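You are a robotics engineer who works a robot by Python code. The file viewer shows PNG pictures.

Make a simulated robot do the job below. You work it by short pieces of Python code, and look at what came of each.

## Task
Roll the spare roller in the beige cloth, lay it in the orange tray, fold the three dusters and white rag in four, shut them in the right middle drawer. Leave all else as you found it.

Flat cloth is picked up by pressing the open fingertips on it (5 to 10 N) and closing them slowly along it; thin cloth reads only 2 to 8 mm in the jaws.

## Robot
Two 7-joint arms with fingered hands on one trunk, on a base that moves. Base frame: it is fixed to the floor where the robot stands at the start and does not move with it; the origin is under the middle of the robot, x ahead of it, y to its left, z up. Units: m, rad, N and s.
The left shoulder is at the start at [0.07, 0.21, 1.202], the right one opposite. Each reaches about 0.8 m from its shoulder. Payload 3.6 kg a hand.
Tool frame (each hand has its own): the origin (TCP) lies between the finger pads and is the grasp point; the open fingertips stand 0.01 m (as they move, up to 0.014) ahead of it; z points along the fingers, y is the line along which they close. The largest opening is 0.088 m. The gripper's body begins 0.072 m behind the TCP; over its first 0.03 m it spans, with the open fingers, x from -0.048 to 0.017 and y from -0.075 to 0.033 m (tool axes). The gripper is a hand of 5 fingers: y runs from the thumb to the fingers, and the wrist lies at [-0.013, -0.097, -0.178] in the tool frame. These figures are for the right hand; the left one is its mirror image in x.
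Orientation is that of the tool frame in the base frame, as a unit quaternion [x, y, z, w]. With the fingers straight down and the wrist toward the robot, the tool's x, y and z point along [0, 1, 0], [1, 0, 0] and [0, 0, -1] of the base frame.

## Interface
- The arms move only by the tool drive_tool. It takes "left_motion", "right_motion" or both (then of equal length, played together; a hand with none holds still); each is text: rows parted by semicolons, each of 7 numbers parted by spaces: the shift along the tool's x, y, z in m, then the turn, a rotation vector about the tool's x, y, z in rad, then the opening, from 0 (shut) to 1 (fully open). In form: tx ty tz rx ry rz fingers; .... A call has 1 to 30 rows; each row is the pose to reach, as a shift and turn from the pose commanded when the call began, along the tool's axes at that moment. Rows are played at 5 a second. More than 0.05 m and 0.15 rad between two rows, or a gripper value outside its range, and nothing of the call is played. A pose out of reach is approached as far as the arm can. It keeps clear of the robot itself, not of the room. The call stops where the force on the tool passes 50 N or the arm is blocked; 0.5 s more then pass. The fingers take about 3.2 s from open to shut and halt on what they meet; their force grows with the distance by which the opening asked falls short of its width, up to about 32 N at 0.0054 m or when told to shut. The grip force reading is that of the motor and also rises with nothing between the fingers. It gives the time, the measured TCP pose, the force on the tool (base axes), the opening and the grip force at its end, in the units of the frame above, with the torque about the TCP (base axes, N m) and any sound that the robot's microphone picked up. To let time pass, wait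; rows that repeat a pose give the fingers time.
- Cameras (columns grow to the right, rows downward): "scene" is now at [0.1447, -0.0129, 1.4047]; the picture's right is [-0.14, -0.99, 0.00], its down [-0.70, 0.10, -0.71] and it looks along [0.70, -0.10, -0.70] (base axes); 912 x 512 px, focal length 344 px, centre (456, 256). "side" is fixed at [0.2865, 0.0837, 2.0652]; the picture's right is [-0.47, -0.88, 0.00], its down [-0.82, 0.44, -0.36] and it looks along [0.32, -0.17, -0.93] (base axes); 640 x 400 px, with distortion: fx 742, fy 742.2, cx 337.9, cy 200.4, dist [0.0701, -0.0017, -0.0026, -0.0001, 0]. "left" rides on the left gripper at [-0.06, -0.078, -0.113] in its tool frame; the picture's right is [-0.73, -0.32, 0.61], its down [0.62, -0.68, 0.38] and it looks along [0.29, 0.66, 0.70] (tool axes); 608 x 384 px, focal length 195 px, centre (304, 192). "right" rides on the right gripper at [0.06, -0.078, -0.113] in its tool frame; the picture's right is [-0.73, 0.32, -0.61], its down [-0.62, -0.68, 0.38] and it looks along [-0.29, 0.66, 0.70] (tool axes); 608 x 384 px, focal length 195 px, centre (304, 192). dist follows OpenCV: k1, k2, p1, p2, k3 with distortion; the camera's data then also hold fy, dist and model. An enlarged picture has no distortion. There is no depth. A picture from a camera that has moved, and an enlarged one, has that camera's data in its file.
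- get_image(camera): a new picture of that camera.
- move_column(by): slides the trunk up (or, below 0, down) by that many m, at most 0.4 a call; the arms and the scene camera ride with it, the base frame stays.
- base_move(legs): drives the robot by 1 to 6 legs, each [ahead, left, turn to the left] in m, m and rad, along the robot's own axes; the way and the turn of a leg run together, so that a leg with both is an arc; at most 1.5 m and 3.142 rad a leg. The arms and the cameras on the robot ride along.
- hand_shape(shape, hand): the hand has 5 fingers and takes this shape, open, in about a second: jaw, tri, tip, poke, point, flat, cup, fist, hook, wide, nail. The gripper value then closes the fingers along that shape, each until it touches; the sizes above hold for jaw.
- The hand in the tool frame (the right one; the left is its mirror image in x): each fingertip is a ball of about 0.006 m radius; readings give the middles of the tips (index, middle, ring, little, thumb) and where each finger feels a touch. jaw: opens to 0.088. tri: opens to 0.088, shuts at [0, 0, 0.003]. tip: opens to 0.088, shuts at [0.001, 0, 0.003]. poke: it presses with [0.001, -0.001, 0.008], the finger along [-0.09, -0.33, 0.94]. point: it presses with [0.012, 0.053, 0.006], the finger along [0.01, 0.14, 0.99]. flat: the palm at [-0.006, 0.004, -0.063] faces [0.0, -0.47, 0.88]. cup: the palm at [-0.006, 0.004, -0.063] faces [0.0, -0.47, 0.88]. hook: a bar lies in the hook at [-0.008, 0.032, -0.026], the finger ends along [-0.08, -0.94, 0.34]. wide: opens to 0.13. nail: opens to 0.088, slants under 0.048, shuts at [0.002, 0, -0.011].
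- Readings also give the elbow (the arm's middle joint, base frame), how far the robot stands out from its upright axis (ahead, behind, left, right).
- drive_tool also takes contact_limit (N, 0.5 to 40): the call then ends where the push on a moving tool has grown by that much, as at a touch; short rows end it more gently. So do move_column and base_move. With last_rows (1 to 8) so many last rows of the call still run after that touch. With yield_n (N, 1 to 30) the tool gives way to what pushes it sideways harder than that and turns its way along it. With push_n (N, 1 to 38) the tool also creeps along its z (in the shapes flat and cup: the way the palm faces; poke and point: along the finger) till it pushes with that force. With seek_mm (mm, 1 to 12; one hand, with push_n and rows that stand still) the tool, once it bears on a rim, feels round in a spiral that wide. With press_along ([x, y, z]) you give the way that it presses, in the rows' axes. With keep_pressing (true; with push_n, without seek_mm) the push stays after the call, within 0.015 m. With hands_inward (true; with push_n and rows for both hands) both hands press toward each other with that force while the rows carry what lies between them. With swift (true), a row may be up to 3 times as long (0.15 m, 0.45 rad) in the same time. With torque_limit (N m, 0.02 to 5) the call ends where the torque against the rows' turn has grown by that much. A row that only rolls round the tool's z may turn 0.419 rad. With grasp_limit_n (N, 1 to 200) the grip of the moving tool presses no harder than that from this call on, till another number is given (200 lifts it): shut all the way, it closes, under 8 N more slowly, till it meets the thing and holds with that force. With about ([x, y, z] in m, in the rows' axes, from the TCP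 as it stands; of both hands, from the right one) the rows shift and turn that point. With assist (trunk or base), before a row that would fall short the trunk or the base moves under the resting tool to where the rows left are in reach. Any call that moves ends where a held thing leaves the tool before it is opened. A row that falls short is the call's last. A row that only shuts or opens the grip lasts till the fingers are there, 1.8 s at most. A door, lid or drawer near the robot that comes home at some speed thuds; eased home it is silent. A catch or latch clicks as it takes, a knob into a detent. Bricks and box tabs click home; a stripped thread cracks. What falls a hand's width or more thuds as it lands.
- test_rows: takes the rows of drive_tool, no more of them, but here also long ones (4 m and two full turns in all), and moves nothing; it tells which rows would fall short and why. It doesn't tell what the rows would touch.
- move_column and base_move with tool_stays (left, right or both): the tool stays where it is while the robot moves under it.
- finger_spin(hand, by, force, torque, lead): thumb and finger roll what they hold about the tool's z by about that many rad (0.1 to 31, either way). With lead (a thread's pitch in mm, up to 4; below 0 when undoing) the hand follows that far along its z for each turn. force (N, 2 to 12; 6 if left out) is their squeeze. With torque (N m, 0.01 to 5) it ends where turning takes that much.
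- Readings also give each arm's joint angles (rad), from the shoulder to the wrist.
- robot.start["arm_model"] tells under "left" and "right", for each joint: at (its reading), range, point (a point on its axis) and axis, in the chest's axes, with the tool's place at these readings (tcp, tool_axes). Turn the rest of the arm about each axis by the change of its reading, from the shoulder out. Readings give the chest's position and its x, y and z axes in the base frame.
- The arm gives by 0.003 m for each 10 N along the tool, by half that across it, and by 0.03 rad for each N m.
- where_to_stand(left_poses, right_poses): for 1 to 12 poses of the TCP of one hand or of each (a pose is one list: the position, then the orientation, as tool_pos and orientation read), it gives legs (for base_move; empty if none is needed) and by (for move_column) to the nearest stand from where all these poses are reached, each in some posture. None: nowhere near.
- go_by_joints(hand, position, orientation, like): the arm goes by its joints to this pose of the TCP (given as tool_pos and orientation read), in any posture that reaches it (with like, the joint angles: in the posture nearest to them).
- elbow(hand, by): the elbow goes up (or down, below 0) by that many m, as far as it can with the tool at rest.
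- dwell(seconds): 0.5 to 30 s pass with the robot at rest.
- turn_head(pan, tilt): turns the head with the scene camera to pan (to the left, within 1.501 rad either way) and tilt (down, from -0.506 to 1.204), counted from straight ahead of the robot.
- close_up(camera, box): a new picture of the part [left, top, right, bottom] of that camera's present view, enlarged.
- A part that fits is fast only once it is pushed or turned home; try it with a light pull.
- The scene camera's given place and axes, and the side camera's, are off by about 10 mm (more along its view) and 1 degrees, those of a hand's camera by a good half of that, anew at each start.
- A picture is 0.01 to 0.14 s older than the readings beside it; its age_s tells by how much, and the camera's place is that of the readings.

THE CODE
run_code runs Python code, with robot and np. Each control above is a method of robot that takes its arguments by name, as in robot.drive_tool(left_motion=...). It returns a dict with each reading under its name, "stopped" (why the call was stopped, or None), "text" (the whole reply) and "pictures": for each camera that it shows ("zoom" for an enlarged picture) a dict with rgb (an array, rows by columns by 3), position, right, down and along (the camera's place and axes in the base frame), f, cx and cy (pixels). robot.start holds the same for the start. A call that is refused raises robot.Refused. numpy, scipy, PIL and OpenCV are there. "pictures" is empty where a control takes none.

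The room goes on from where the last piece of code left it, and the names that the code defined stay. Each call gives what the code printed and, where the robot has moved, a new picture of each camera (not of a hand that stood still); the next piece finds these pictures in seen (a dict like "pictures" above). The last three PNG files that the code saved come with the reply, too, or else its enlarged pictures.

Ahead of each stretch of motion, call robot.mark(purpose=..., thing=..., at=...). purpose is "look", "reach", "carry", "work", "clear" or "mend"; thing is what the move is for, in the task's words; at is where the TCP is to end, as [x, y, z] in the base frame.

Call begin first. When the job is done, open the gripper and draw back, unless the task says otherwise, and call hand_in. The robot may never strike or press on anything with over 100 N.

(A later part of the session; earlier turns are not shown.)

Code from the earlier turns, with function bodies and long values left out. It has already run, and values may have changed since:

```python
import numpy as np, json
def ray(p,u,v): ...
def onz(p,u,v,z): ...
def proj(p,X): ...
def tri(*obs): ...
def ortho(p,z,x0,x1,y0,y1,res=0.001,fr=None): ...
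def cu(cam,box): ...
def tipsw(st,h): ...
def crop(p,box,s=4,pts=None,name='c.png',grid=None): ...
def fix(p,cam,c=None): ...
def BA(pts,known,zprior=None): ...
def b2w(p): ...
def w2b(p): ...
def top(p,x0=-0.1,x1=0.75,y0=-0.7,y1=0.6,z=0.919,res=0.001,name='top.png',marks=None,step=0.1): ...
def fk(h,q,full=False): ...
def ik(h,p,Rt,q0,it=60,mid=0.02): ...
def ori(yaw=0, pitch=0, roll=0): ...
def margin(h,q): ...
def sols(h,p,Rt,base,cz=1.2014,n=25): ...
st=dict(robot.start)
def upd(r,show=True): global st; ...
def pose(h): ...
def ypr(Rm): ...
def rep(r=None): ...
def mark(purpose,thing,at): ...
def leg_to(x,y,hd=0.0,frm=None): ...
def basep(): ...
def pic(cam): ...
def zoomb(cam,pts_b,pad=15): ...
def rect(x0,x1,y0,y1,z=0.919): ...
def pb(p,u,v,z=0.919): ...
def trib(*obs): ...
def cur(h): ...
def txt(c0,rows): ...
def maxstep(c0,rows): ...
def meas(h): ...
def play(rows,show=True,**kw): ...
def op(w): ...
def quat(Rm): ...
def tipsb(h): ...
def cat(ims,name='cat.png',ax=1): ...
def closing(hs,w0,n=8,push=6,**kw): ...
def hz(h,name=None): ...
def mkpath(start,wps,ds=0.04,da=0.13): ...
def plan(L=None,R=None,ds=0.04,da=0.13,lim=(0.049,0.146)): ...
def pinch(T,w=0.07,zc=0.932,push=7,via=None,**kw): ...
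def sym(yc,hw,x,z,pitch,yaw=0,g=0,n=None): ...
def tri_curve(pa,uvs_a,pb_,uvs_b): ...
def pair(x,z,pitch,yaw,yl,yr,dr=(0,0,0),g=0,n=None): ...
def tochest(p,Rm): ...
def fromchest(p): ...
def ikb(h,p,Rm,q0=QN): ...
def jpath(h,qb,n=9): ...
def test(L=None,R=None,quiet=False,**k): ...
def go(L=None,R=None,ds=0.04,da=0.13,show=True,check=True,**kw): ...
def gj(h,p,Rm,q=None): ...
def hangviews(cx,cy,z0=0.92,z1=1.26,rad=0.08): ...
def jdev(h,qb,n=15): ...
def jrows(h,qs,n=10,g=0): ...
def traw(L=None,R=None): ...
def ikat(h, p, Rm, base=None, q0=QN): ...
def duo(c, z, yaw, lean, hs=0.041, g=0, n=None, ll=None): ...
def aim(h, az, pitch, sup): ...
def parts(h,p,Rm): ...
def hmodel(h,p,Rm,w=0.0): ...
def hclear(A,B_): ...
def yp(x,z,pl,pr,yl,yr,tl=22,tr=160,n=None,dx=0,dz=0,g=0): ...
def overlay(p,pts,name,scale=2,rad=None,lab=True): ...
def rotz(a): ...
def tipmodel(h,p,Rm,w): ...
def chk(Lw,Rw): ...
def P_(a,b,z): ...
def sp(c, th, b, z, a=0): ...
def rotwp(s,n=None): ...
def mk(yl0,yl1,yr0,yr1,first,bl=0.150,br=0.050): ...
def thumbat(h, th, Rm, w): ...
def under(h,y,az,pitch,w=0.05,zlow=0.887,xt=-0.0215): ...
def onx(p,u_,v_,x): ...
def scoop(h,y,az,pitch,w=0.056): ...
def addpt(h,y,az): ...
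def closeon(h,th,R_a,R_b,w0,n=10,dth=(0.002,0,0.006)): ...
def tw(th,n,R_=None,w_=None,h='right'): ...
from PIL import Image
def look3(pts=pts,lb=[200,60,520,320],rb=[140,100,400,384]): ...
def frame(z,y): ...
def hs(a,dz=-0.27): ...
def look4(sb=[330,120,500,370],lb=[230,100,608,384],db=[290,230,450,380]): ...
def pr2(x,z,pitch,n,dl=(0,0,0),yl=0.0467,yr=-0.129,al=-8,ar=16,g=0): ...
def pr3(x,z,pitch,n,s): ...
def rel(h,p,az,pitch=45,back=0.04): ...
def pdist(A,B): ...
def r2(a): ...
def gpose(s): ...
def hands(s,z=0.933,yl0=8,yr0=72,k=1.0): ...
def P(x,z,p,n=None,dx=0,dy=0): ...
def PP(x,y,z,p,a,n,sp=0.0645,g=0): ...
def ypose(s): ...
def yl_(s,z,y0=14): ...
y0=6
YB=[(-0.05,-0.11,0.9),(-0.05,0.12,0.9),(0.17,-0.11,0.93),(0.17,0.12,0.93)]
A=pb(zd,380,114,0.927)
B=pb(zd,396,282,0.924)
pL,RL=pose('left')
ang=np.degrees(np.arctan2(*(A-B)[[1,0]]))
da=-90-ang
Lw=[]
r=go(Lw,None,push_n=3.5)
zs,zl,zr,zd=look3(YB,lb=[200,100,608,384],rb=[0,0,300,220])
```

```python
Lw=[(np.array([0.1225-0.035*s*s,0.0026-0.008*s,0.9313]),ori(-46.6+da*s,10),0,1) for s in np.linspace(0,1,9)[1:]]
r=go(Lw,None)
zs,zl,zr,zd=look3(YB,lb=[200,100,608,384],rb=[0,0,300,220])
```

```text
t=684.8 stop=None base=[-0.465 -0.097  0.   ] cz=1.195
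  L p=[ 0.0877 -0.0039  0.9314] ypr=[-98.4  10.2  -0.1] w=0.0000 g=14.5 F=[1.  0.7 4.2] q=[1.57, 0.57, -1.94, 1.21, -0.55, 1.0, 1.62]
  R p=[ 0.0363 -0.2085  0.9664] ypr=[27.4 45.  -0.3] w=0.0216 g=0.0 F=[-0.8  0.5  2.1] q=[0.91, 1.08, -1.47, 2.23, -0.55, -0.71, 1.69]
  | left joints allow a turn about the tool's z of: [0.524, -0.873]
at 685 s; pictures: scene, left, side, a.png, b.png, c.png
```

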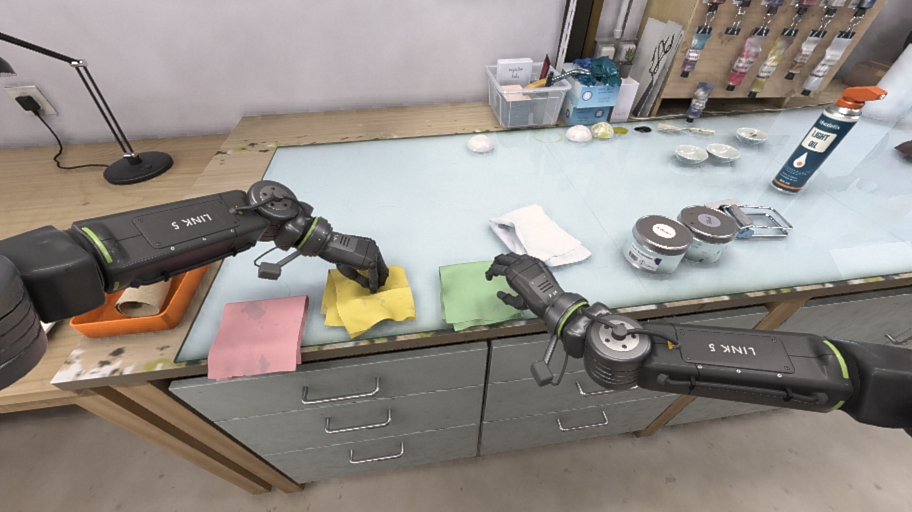

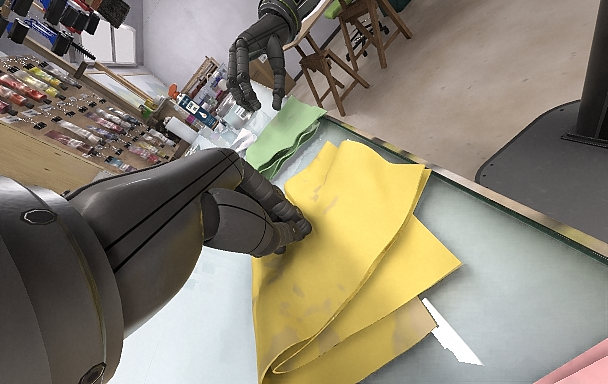

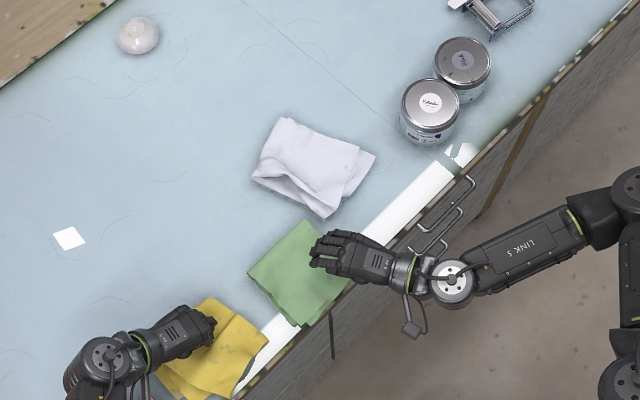

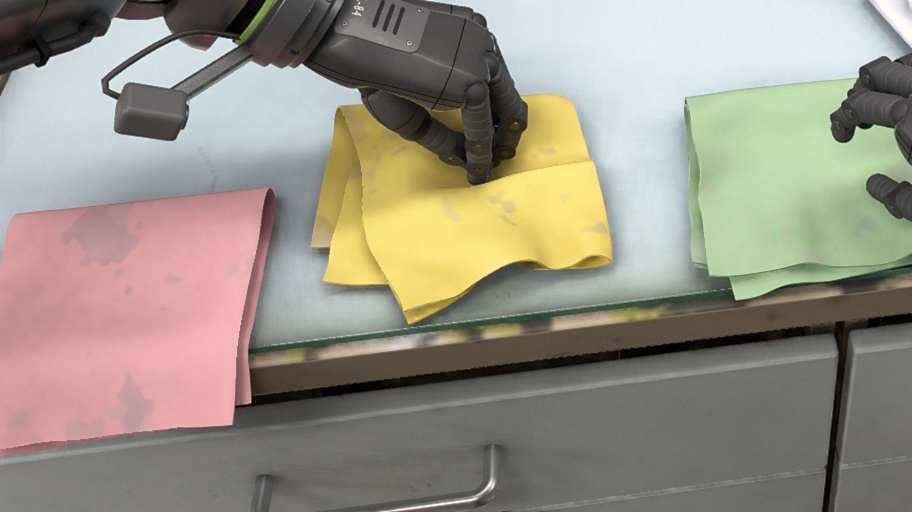

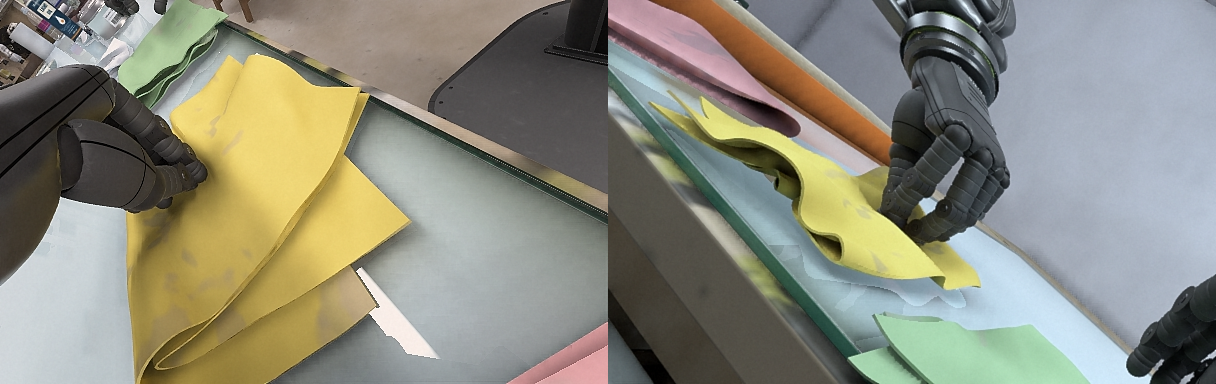

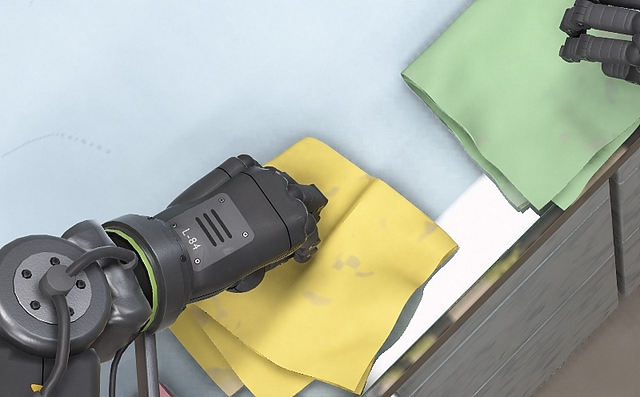

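```python
zr=fix(cu('right',[20,35,160,160]),'right'); zs=zoomb('scene',[(-0.01,-0.08,0.92),(-0.01,0.1,0.92),(0.08,-0.08,0.93),(0.08,0.1,0.93)],pad=3)
Image.fromarray(zr['rgb']).save('a.png'); Image.fromarray(zs['rgb']).save('b.png')
print('c2',pb(zd,360,394,0.925).round(4),'crease end',pb(zd,458,246,0.927).round(4),'c3',pb(zl,411,222,0.923).round(4),pb(zl,345,155,0.924).round(4),'c4',pb(zl,376,306,0.921).round(4))
```

```text
c2 [0.0001 0.0284 0.925 ] crease end [ 0.0214 -0.0725  0.927 ] c3 [0.0299 0.0723 0.923 ] [0.0264 0.0426 0.924 ] c4 [0.0549 0.0826 0.921 ]
at 685 s; pictures: a.png, b.png
```

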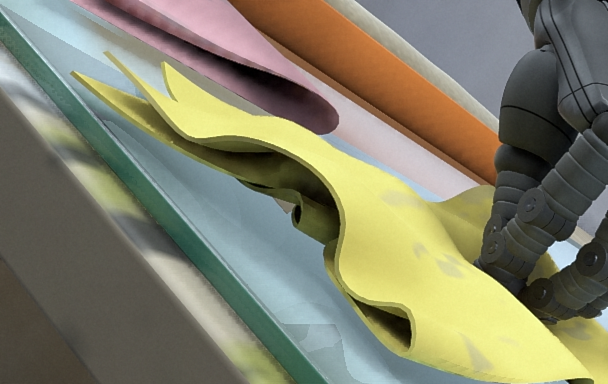

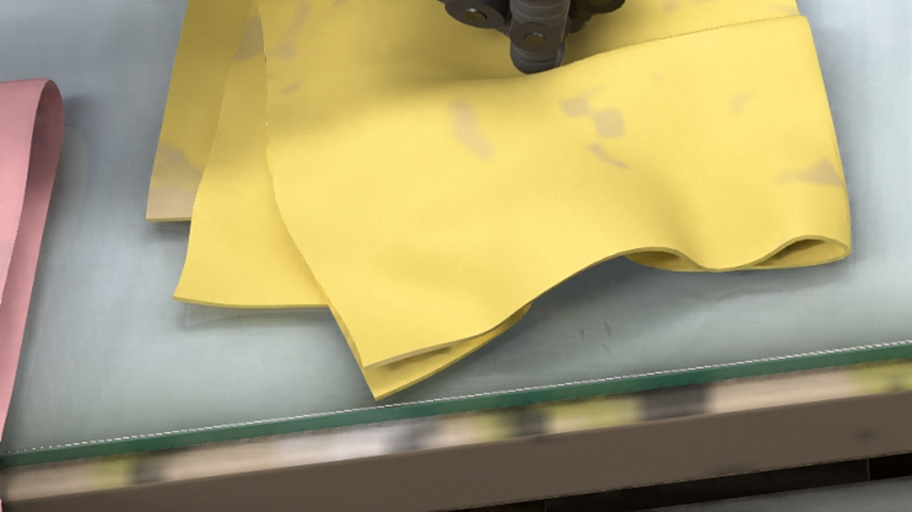

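```python
Lw=[(np.array([0.080,-0.006,0.9314]),ori(-106,10),0,2),(np.array([0.065,-0.008,0.9314]),ori(-111,10),0,2),(np.array([0.049,-0.009,0.9314]),ori(-111,10),0,2)]
mark('work','yellow duster',Lw[-1][0])
r=go(Lw,None)
zs,zl,zr,zd=look3([(-0.05,-0.11,0.9),(-0.05,0.12,0.9),(0.12,-0.11,0.93),(0.12,0.12,0.93)],lb=[200,100,608,384],rb=[0,0,200,180])
```

```text
t=686.5 stop=None base=[-0.465 -0.096  0.   ] cz=1.195
  L p=[ 0.0491 -0.0089  0.9313] ypr=[-111.3    9.7    0.3] w=0.0000 g=14.1 F=[ 0.7 -0.2  4.2] q=[1.58, 0.58, -1.93, 1.3, -0.58, 1.1, 1.52]
  R p=[ 0.0362 -0.2085  0.9664] ypr=[27.4 45.  -0.3] w=0.0216 g=0.1 F=[-1.   0.5  2.5] q=[0.91, 1.08, -1.47, 2.23, -0.55, -0.71, 1.69]
  | left joints allow a turn about the tool's z of: [0.524, -1.047]
at 688 s; pictures: scene, left, side, a.png, b.png, c.png
```

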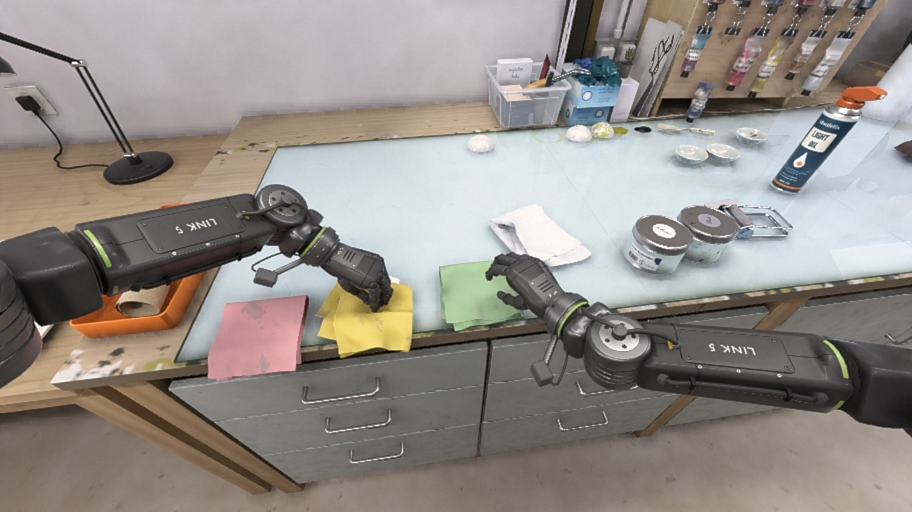

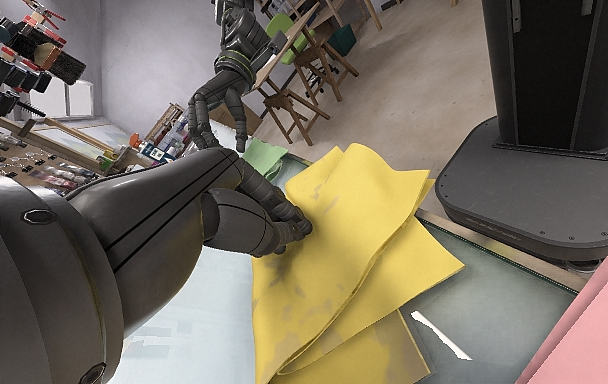

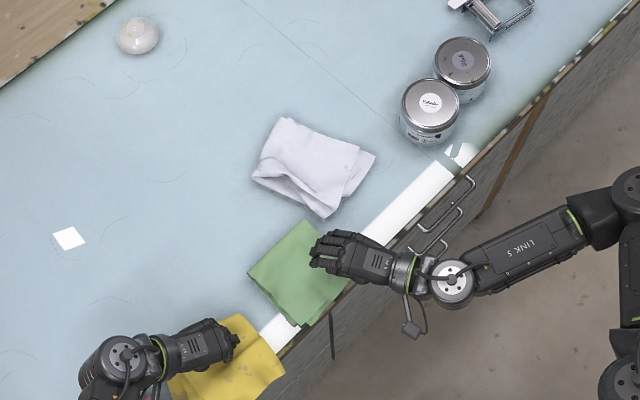

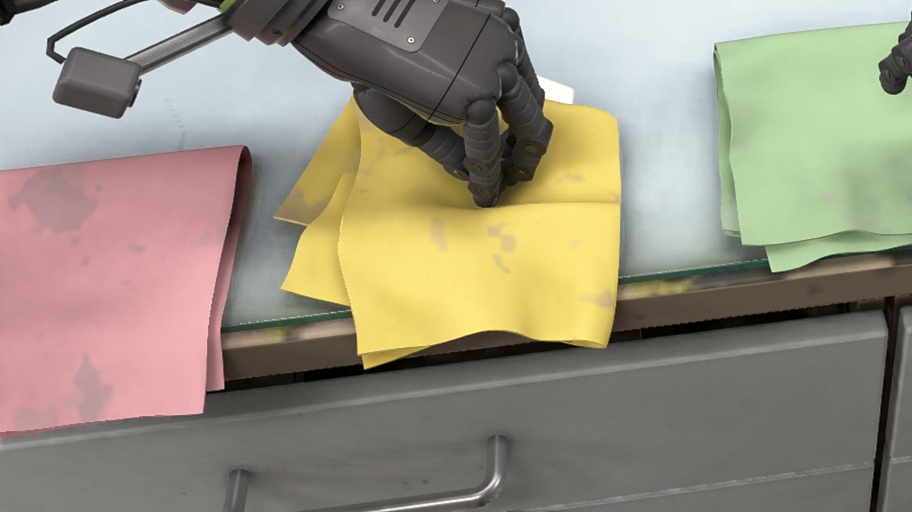

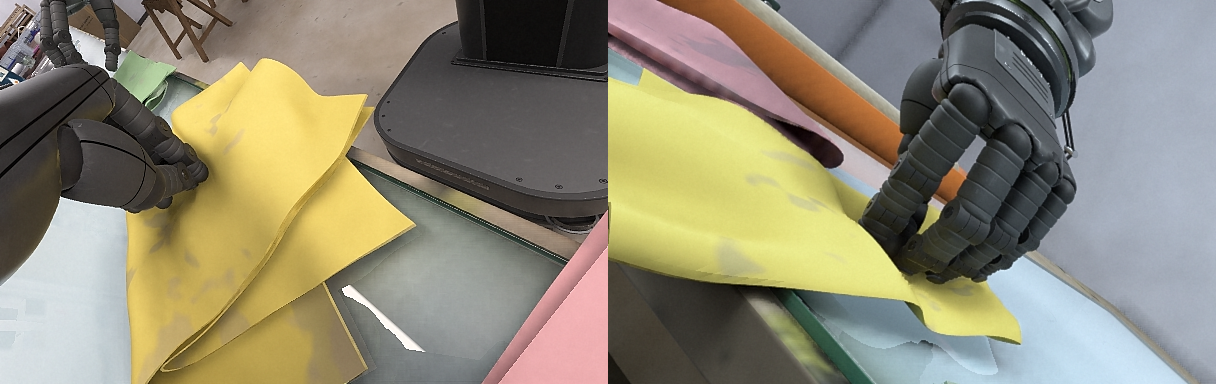

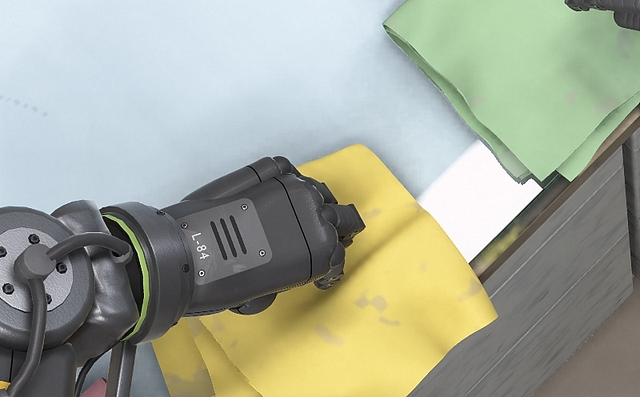

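```python
print('c1',trib((zs,357,355),(zl,367,96)),'c2',trib((zs,364,368),(zl,375,108)),'crease',trib((zs,607,346),(zd,498,316)))
pL,RL=pose('left'); pR,RR=pose('right')
RLs=ori(-25,58); RRs=ori(25,58); w=0.056
Lp=thumbat('left',(-0.046,0.028,0.892),RLs,w); Rp=thumbat('right',(-0.046,-0.052,0.892),RRs,w)
Lw=[(pL+[0,0.002,0.03],ori(-108,12),0,2),(np.array([0.02,0.02,0.99]),ori(-60,35),op(0.02),7),(np.array([-0.04,0.03,0.98]),ori(-32,52),op(0.05),4),(np.array([-0.062,0.03,0.94]),RLs,op(w),3),(Lp,RLs,op(w),3)]
Rw=[(pR+[-0.005,0.005,0.008],RR,op(0.022),2),(np.array([-0.02,-0.14,0.985]),ori(27,52),op(0.045),7),(np.array([-0.055,-0.09,0.97]),RRs,op(w),4),(np.array([-0.062,-0.06,0.94]),RRs,op(w),3),(Rp,RRs,op(w),3)]
print(test(Lw,Rw),chk(Lw,Rw))
```

```text
c1 (array([-0.0264,  0.0443,  0.9246]), [0.0005, 0.0005]) c2 (array([-0.0269,  0.0441,  0.9142]), [0.0003, 0.0003]) crease (array([-0.0294, -0.0582,  0.9104]), [0.0003, 0.0003])
21 rows: every row is in reach
True (21, np.float64(0.066), np.float64(0.2), np.float64(0.034), 20)
at 690 s; pictures: scene, side
```

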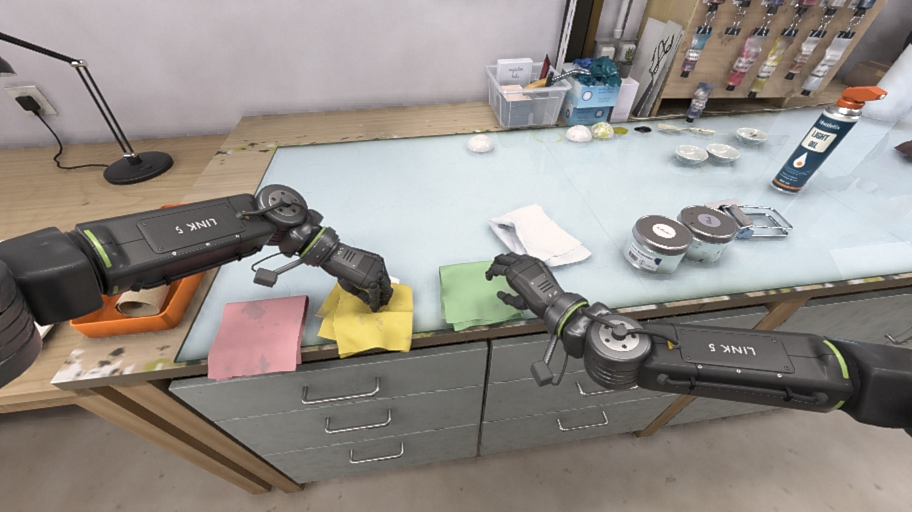

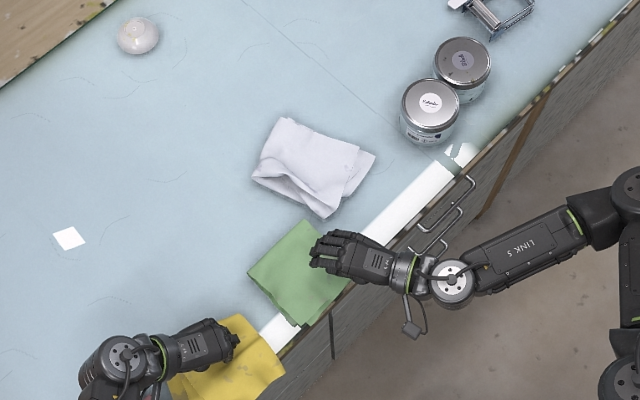

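```python
Lp=thumbat('left',(-0.044,0.036,0.892),RLs,w); Rp=thumbat('right',(-0.044,-0.052,0.890),RRs,w)
Lw[-1]=(Lp,RLs,op(w),3); Rw[-1]=(Rp,RRs,op(w),3)
mark('reach','yellow duster, upper half',(Lp+Rp)/2)
r=go(Lw,Rw)
zs,zl,zr,zd=look3([(-0.05,-0.11,0.9),(-0.05,0.12,0.9),(0.12,-0.11,0.93),(0.12,0.12,0.93)],lb=[220,100,460,320],rb=[150,100,390,320])
```

```text
t=695.3 stop=None base=[-0.466 -0.095  0.   ] cz=1.196
  L p=[-0.0308  0.0275  0.9207] ypr=[-25.   57.7  -0.5] w=0.0552 g=0.0 F=[-1.5  0.6 -0.2] q=[0.22, 1.04, -1.11, 2.2, -1.34, -0.74, 2.04]
  R p=[-0.0299 -0.0455  0.9198] ypr=[25.3 57.8 -0.2] w=0.0554 g=0.1 F=[-0.9  0.7  3. ] q=[0.65, 0.52, -1.6, 2.04, -1.06, -1.13, 1.67]
  | left joints allow a turn about the tool's z of: [1.92, -1.92] | right joints allow a turn about the tool's z of: [1.396, -2.967]
at 695 s; pictures: scene, right, left, side, a.png, b.png, c.png
```

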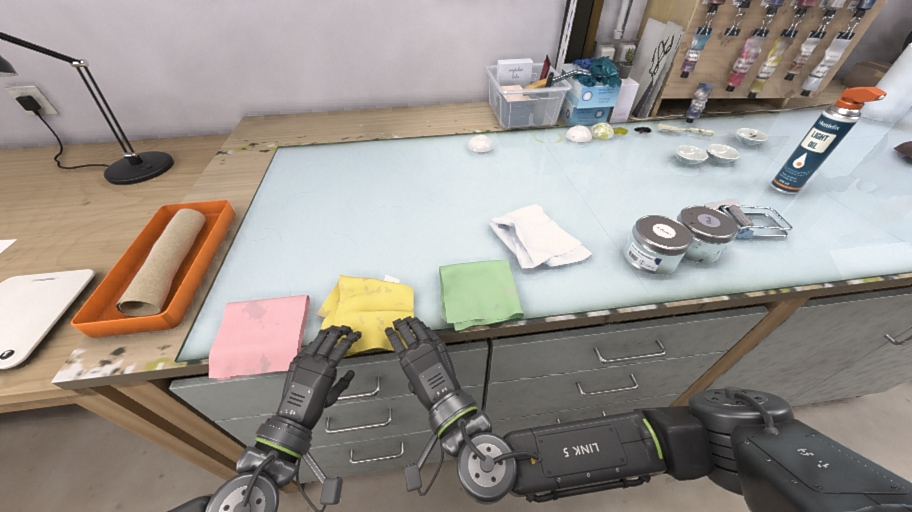

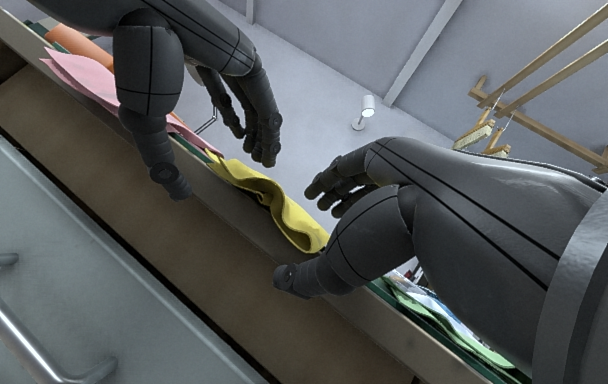

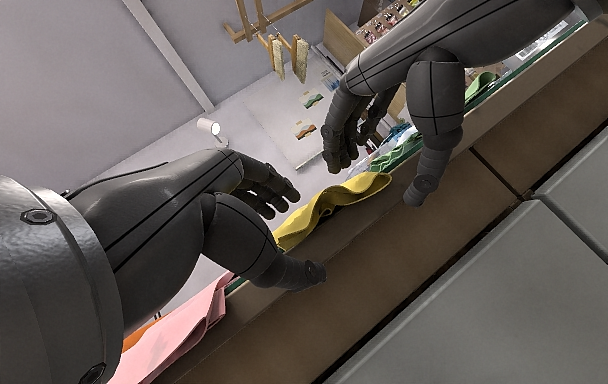

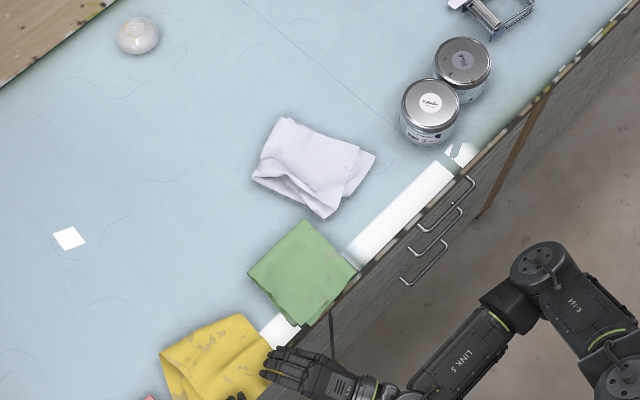

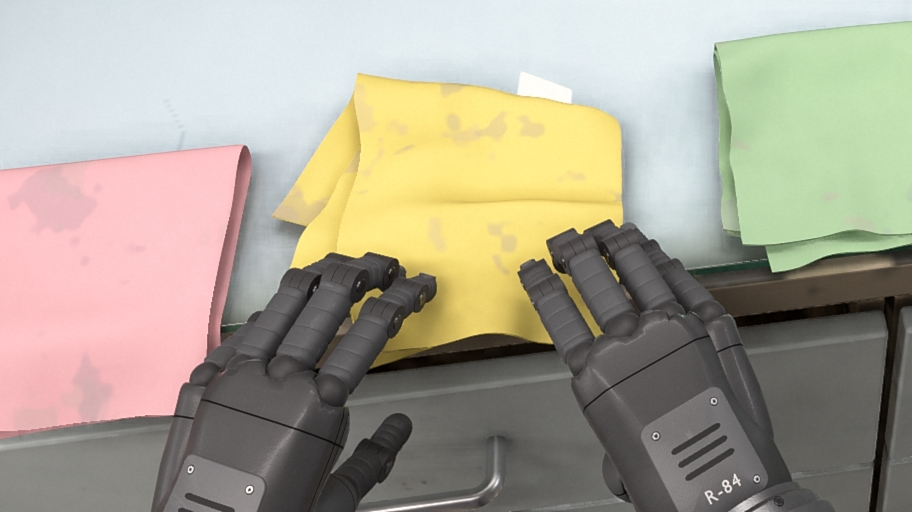

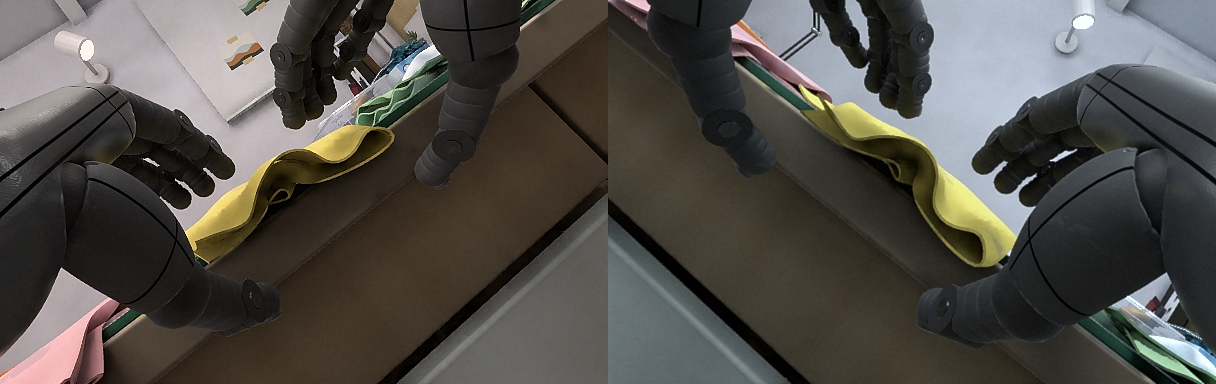

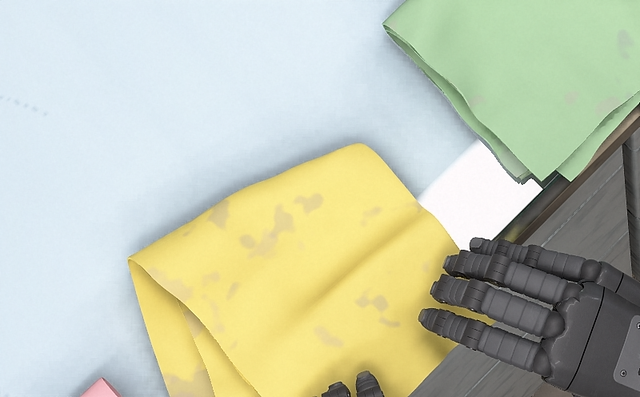

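```python
TL=[(-0.021,0.030,0.895,3),(-0.021,0.030,0.910,2),(-0.021,0.030,0.928,2),(-0.013,0.029,0.9345,2)]
TR=[(-0.021,-0.044,0.892,3),(-0.021,-0.044,0.908,2),(-0.021,-0.044,0.928,2),(-0.013,-0.043,0.9345,2)]
Lw=[(thumbat('left',t[:3],RLs,w),RLs,op(w),t[3]) for t in TL]; Rw=[(thumbat('right',t[:3],RRs,w),RRs,op(w),t[3]) for t in TR]
print(chk(Lw,Rw))
r=go(Lw,Rw)
zs,zl,zr,zd=look3([(-0.05,-0.11,0.9),(-0.05,0.12,0.9),(0.12,-0.11,0.93),(0.12,0.12,0.93)],lb=[240,140,460,330],rb=[150,140,370,330])
```

```text
(9, np.float64(0.058), np.float64(0.068), np.float64(0.026), 8)
t=697.6 stop=None base=[-0.466 -0.095  0.   ] cz=1.195
  L p=[0.0023 0.0226 0.9655] ypr=[-24.5  58.1  -0.3] w=0.0552 g=0.0 F=[-0.8  0.4 -0.1] q=[0.34, 1.03, -1.04, 2.26, -1.08, -0.7, 1.86]
  R p=[ 0.0026 -0.036   0.9651] ypr=[24.7 58.2  0.5] w=0.0554 g=0.0 F=[-1.1  0.8  2.7] q=[0.74, 0.49, -1.52, 2.07, -0.89, -1.11, 1.58]
  | left joints allow a turn about the tool's z of: [1.745, -1.745] | right joints allow a turn about the tool's z of: [1.222, -2.443]
at 698 s; pictures: scene, right, left, side, a.png, b.png, c.png
```

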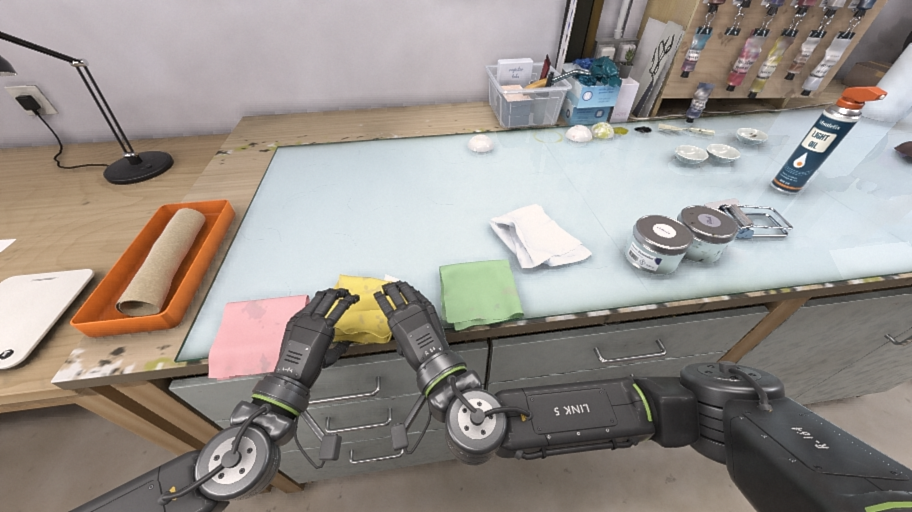

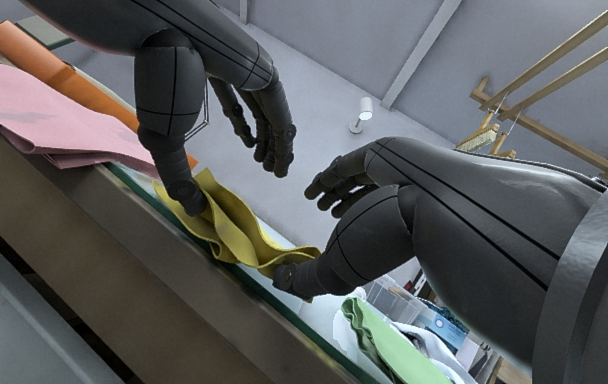

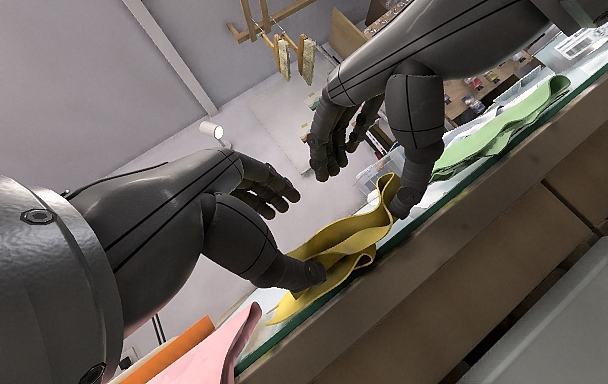

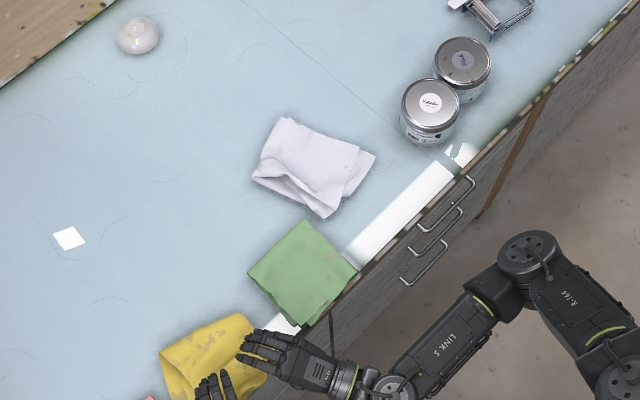

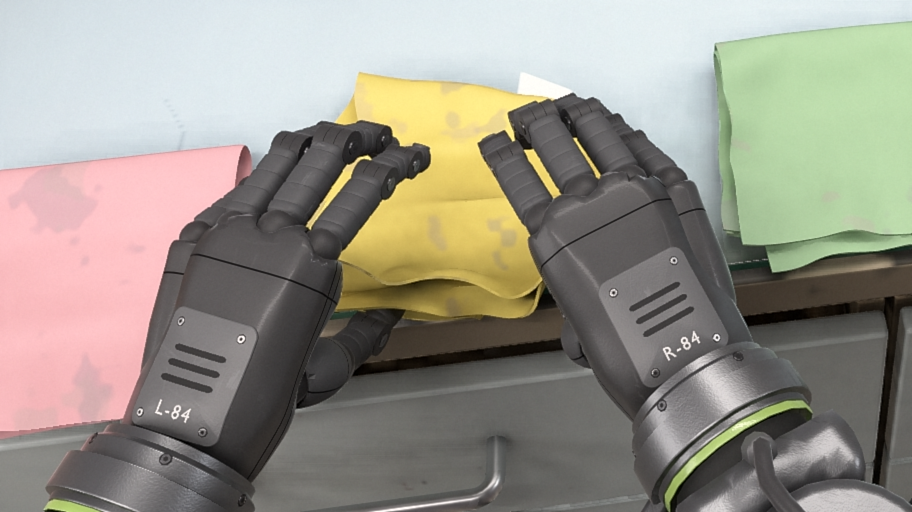

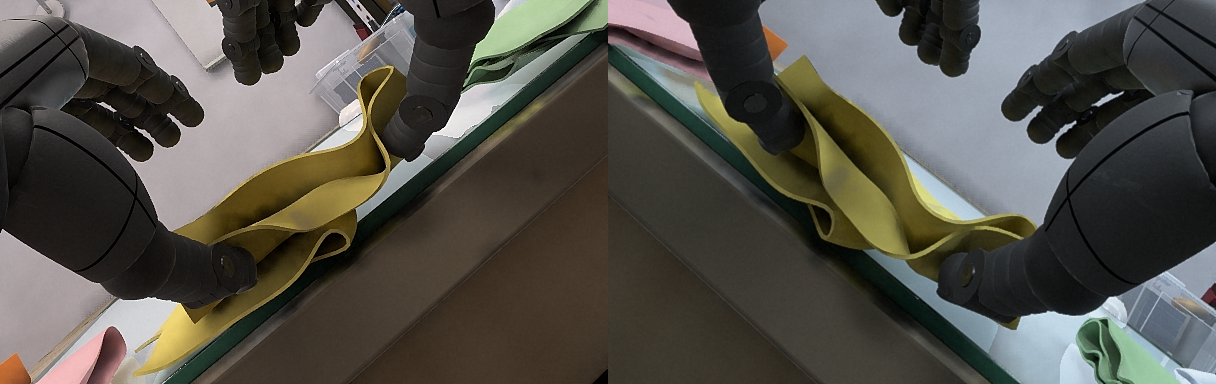

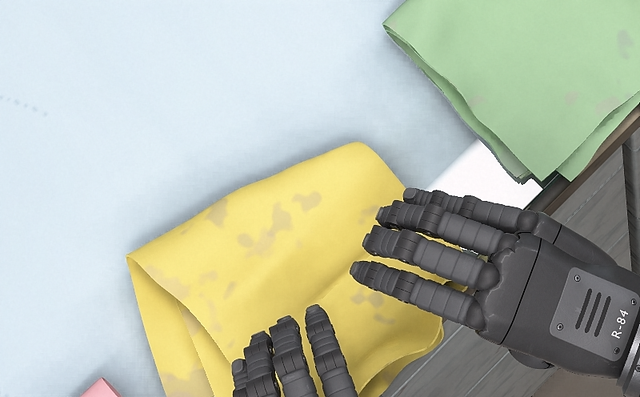

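```python
print('loop top',trib((zl,387,68),(zr,412,216)),'loop right',trib((zl,405,78),(zr,428,230)))
print('l2',tri_curve(zl,[(388,172),(380,140),(368,118),(378,90)],zr,[(290,257),(315,255),(340,235),(370,225),(400,230),(420,238)]).round(4))
print('l1',tri_curve(zl,[(340,145),(360,130),(358,92)],zr,[(305,195),(325,213),(350,221),(380,214),(410,215)]).round(4))
print('c1',onx(zr,197,56,-0.018).round(4),onx(zr,197,56,-0.01).round(4),'c2',trib((zl,193,323),(zr,168,75)))
print(tipsb('left')[4].round(4),tipsb('right')[4].round(4))
print(tri_curve(zs,[(345,278),(390,284),(440,279),(480,284),(515,299),(538,285)],zl,[(185,228),(215,205),(250,178),(300,155),(340,145),(360,130),(358,92)]).round(4))
```

```text
loop top (array([-0.0285, -0.045 ,  0.9586]), [0.0014, 0.0014]) loop right (array([-0.0234, -0.0507,  0.9553]), [0.0042, 0.0042])
l2 [[-0.0241 -0.0252  0.932   0.    ]
 [-0.0207 -0.0313  0.9405  0.    ]
 [-0.0169 -0.0347  0.9479  0.    ]
 [-0.0227 -0.041   0.9533  0.    ]]
l1 [[ 0.0067 -0.0292  0.9445  0.    ]
 [-0.0368 -0.0218  0.9481  0.    ]
 [-0.0123 -0.0401  0.9566  0.    ]]
c1 [-0.018   0.038   0.9594] [-0.01    0.0431  0.9593] c2 (array([-0.0129,  0.0477,  0.9401]), [0.009, 0.009])
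[-0.0124  0.0298  0.9351] [-0.0114 -0.0422  0.9352]
[[-0.01    0.0397  0.9563  0.0038]
 [-0.0146  0.0254  0.9554  0.0001]
 [-0.015   0.0052  0.9552  0.0001]
 [-0.0169 -0.0104  0.951   0.0001]
 [-0.0232 -0.0241  0.9464  0.0001]
 [-0.0209 -0.0342  0.9512  0.0002]]
at 698 s; pictures: none, as the robot has not moved
```

```python
Lw=[w_+(1,) for w_ in closeon('left',tipsb('left')[4],pose('left')[1],ori(-25,42),0.0552,n=10,dth=(0.003,-0.002,0.004))]
Rw=[w_+(1,) for w_ in closeon('right',tipsb('right')[4],pose('right')[1],ori(25,42),0.0554,n=10,dth=(0.002,0.002,0.004))]
Lw.append(Lw[-1][:3]+(2,)); Rw.append(Rw[-1][:3]+(2,))
print(chk(Lw,Rw))
mark('work','yellow duster, upper half',(Lw[-1][0]+Rw[-1][0])/2)
r=go(Lw,Rw)
zs,zl,zr,zd=look3([(-0.05,-0.11,0.9),(-0.05,0.12,0.9),(0.12,-0.11,0.93),(0.12,0.12,0.93)],lb=[240,120,440,300],rb=[170,120,370,300])
```

```text
(12, np.float64(0.059), np.float64(0.065), np.float64(0.026), 0)
t=700.7 stop=None base=[-0.466 -0.095  0.   ] cz=1.195
  L p=[-0.0056  0.0261  0.9445] ypr=[-25.   42.2  -0.2] w=0.0000 g=13.6 F=[-1.  -0.4  0. ] q=[0.53, 1.1, -1.17, 2.34, -0.53, -0.74, 1.51]
  R p=[-0.0065 -0.0388  0.9452] ypr=[25.2 42.  -0.3] w=0.0000 g=14.0 F=[-0.5  1.   2.8] q=[0.8, 0.48, -1.49, 2.15, -0.47, -1.19, 1.36]
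  | left_mean force: [-1.01, -0.49, -0.45] | right_mean force: [-0.78, 0.45, 2.51] | left joints allow a turn about the tool's z of: [4.538, -1.396] | right joints allow a turn about the tool's z of: [0.873, -2.967]
at 701 s; pictures: scene, right, left, side, a.png, b.png, c.png
```

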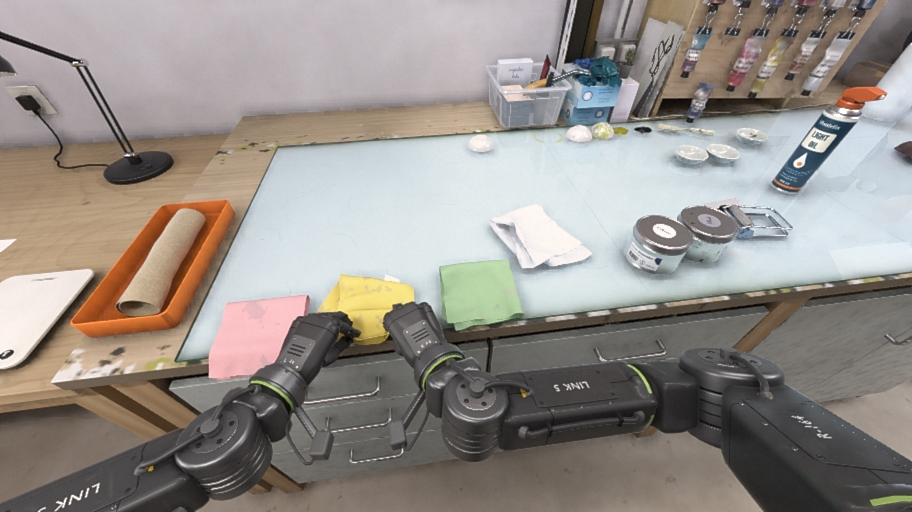

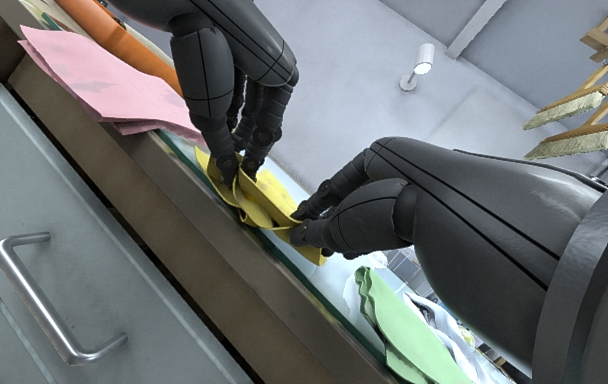

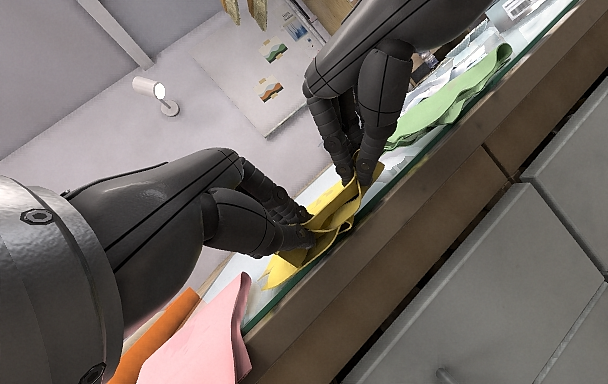

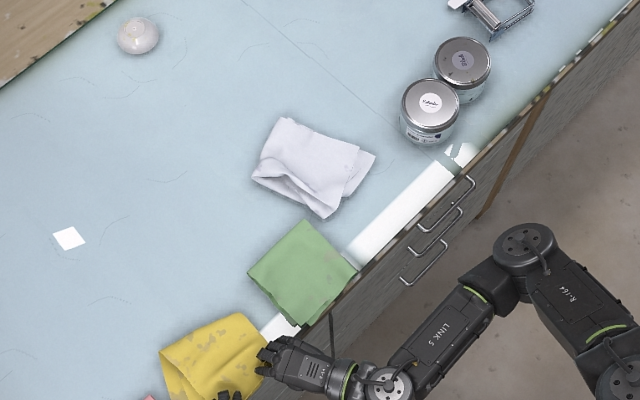

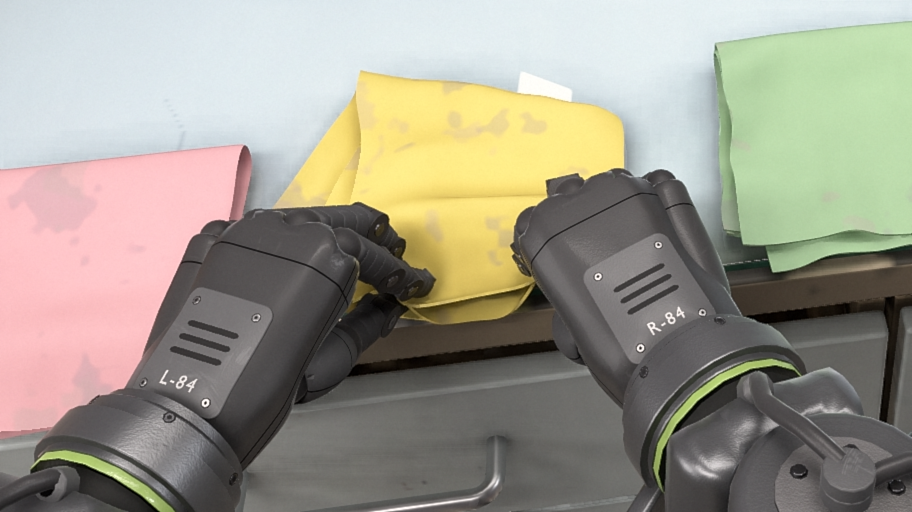

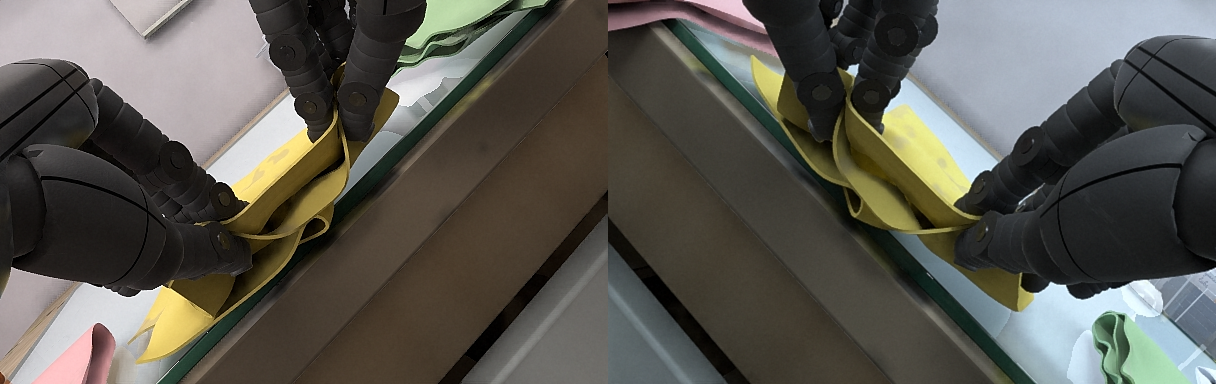

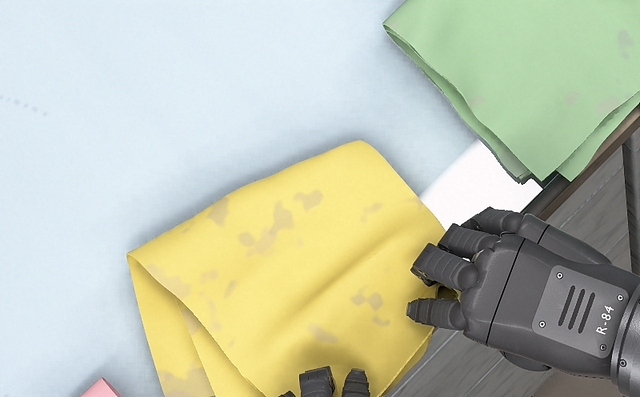

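```python
yc=-0.0064
up=[PP(0.012,yc,1.0,40,0,3,sp=0.066),PP(0.03,yc,1.10,33,0,3,sp=0.067),PP(0.005,yc,1.19,26,0,4,sp=0.067)]
print(chk([w_[0] for w_ in up],[w_[1] for w_ in up]))
mark('work','yellow duster, second fold',(0.005,yc,1.19))
r=go([w_[0] for w_ in up],[w_[1] for w_ in up],show=False)
upd(robot.base_move(legs=[leg_to(-0.525,basep()[1])]),False); rep()
zs,zl,pr,zd=look4(sb=[270,130,490,380],lb=[230,100,608,384],db=[200,280,380,400])
```

```text
(10, np.float64(0.065), np.float64(0.067), np.float64(0.02), 9)
t=705.4 stop=None base=[-0.524 -0.095  0.   ] cz=1.195
  L p=[-0.0557  0.0256  1.1895] ypr=[-24.9  26.    0.2] w=0.0000 g=13.8 F=[-0.4 -0.2 -1.2] q=[1.49, 1.03, -1.01, 2.38, 1.02, -1.25, 0.94]
  R p=[-0.0524 -0.0405  1.1891] ypr=[24.7 25.9  0.1] w=0.0000 g=13.5 F=[-1.1  0.2  2. ] q=[1.8, 0.44, -1.39, 2.15, 0.83, -1.4, 1.35]
at 706 s; pictures: scene, right, left, side, a.png, b.png, c.png
```

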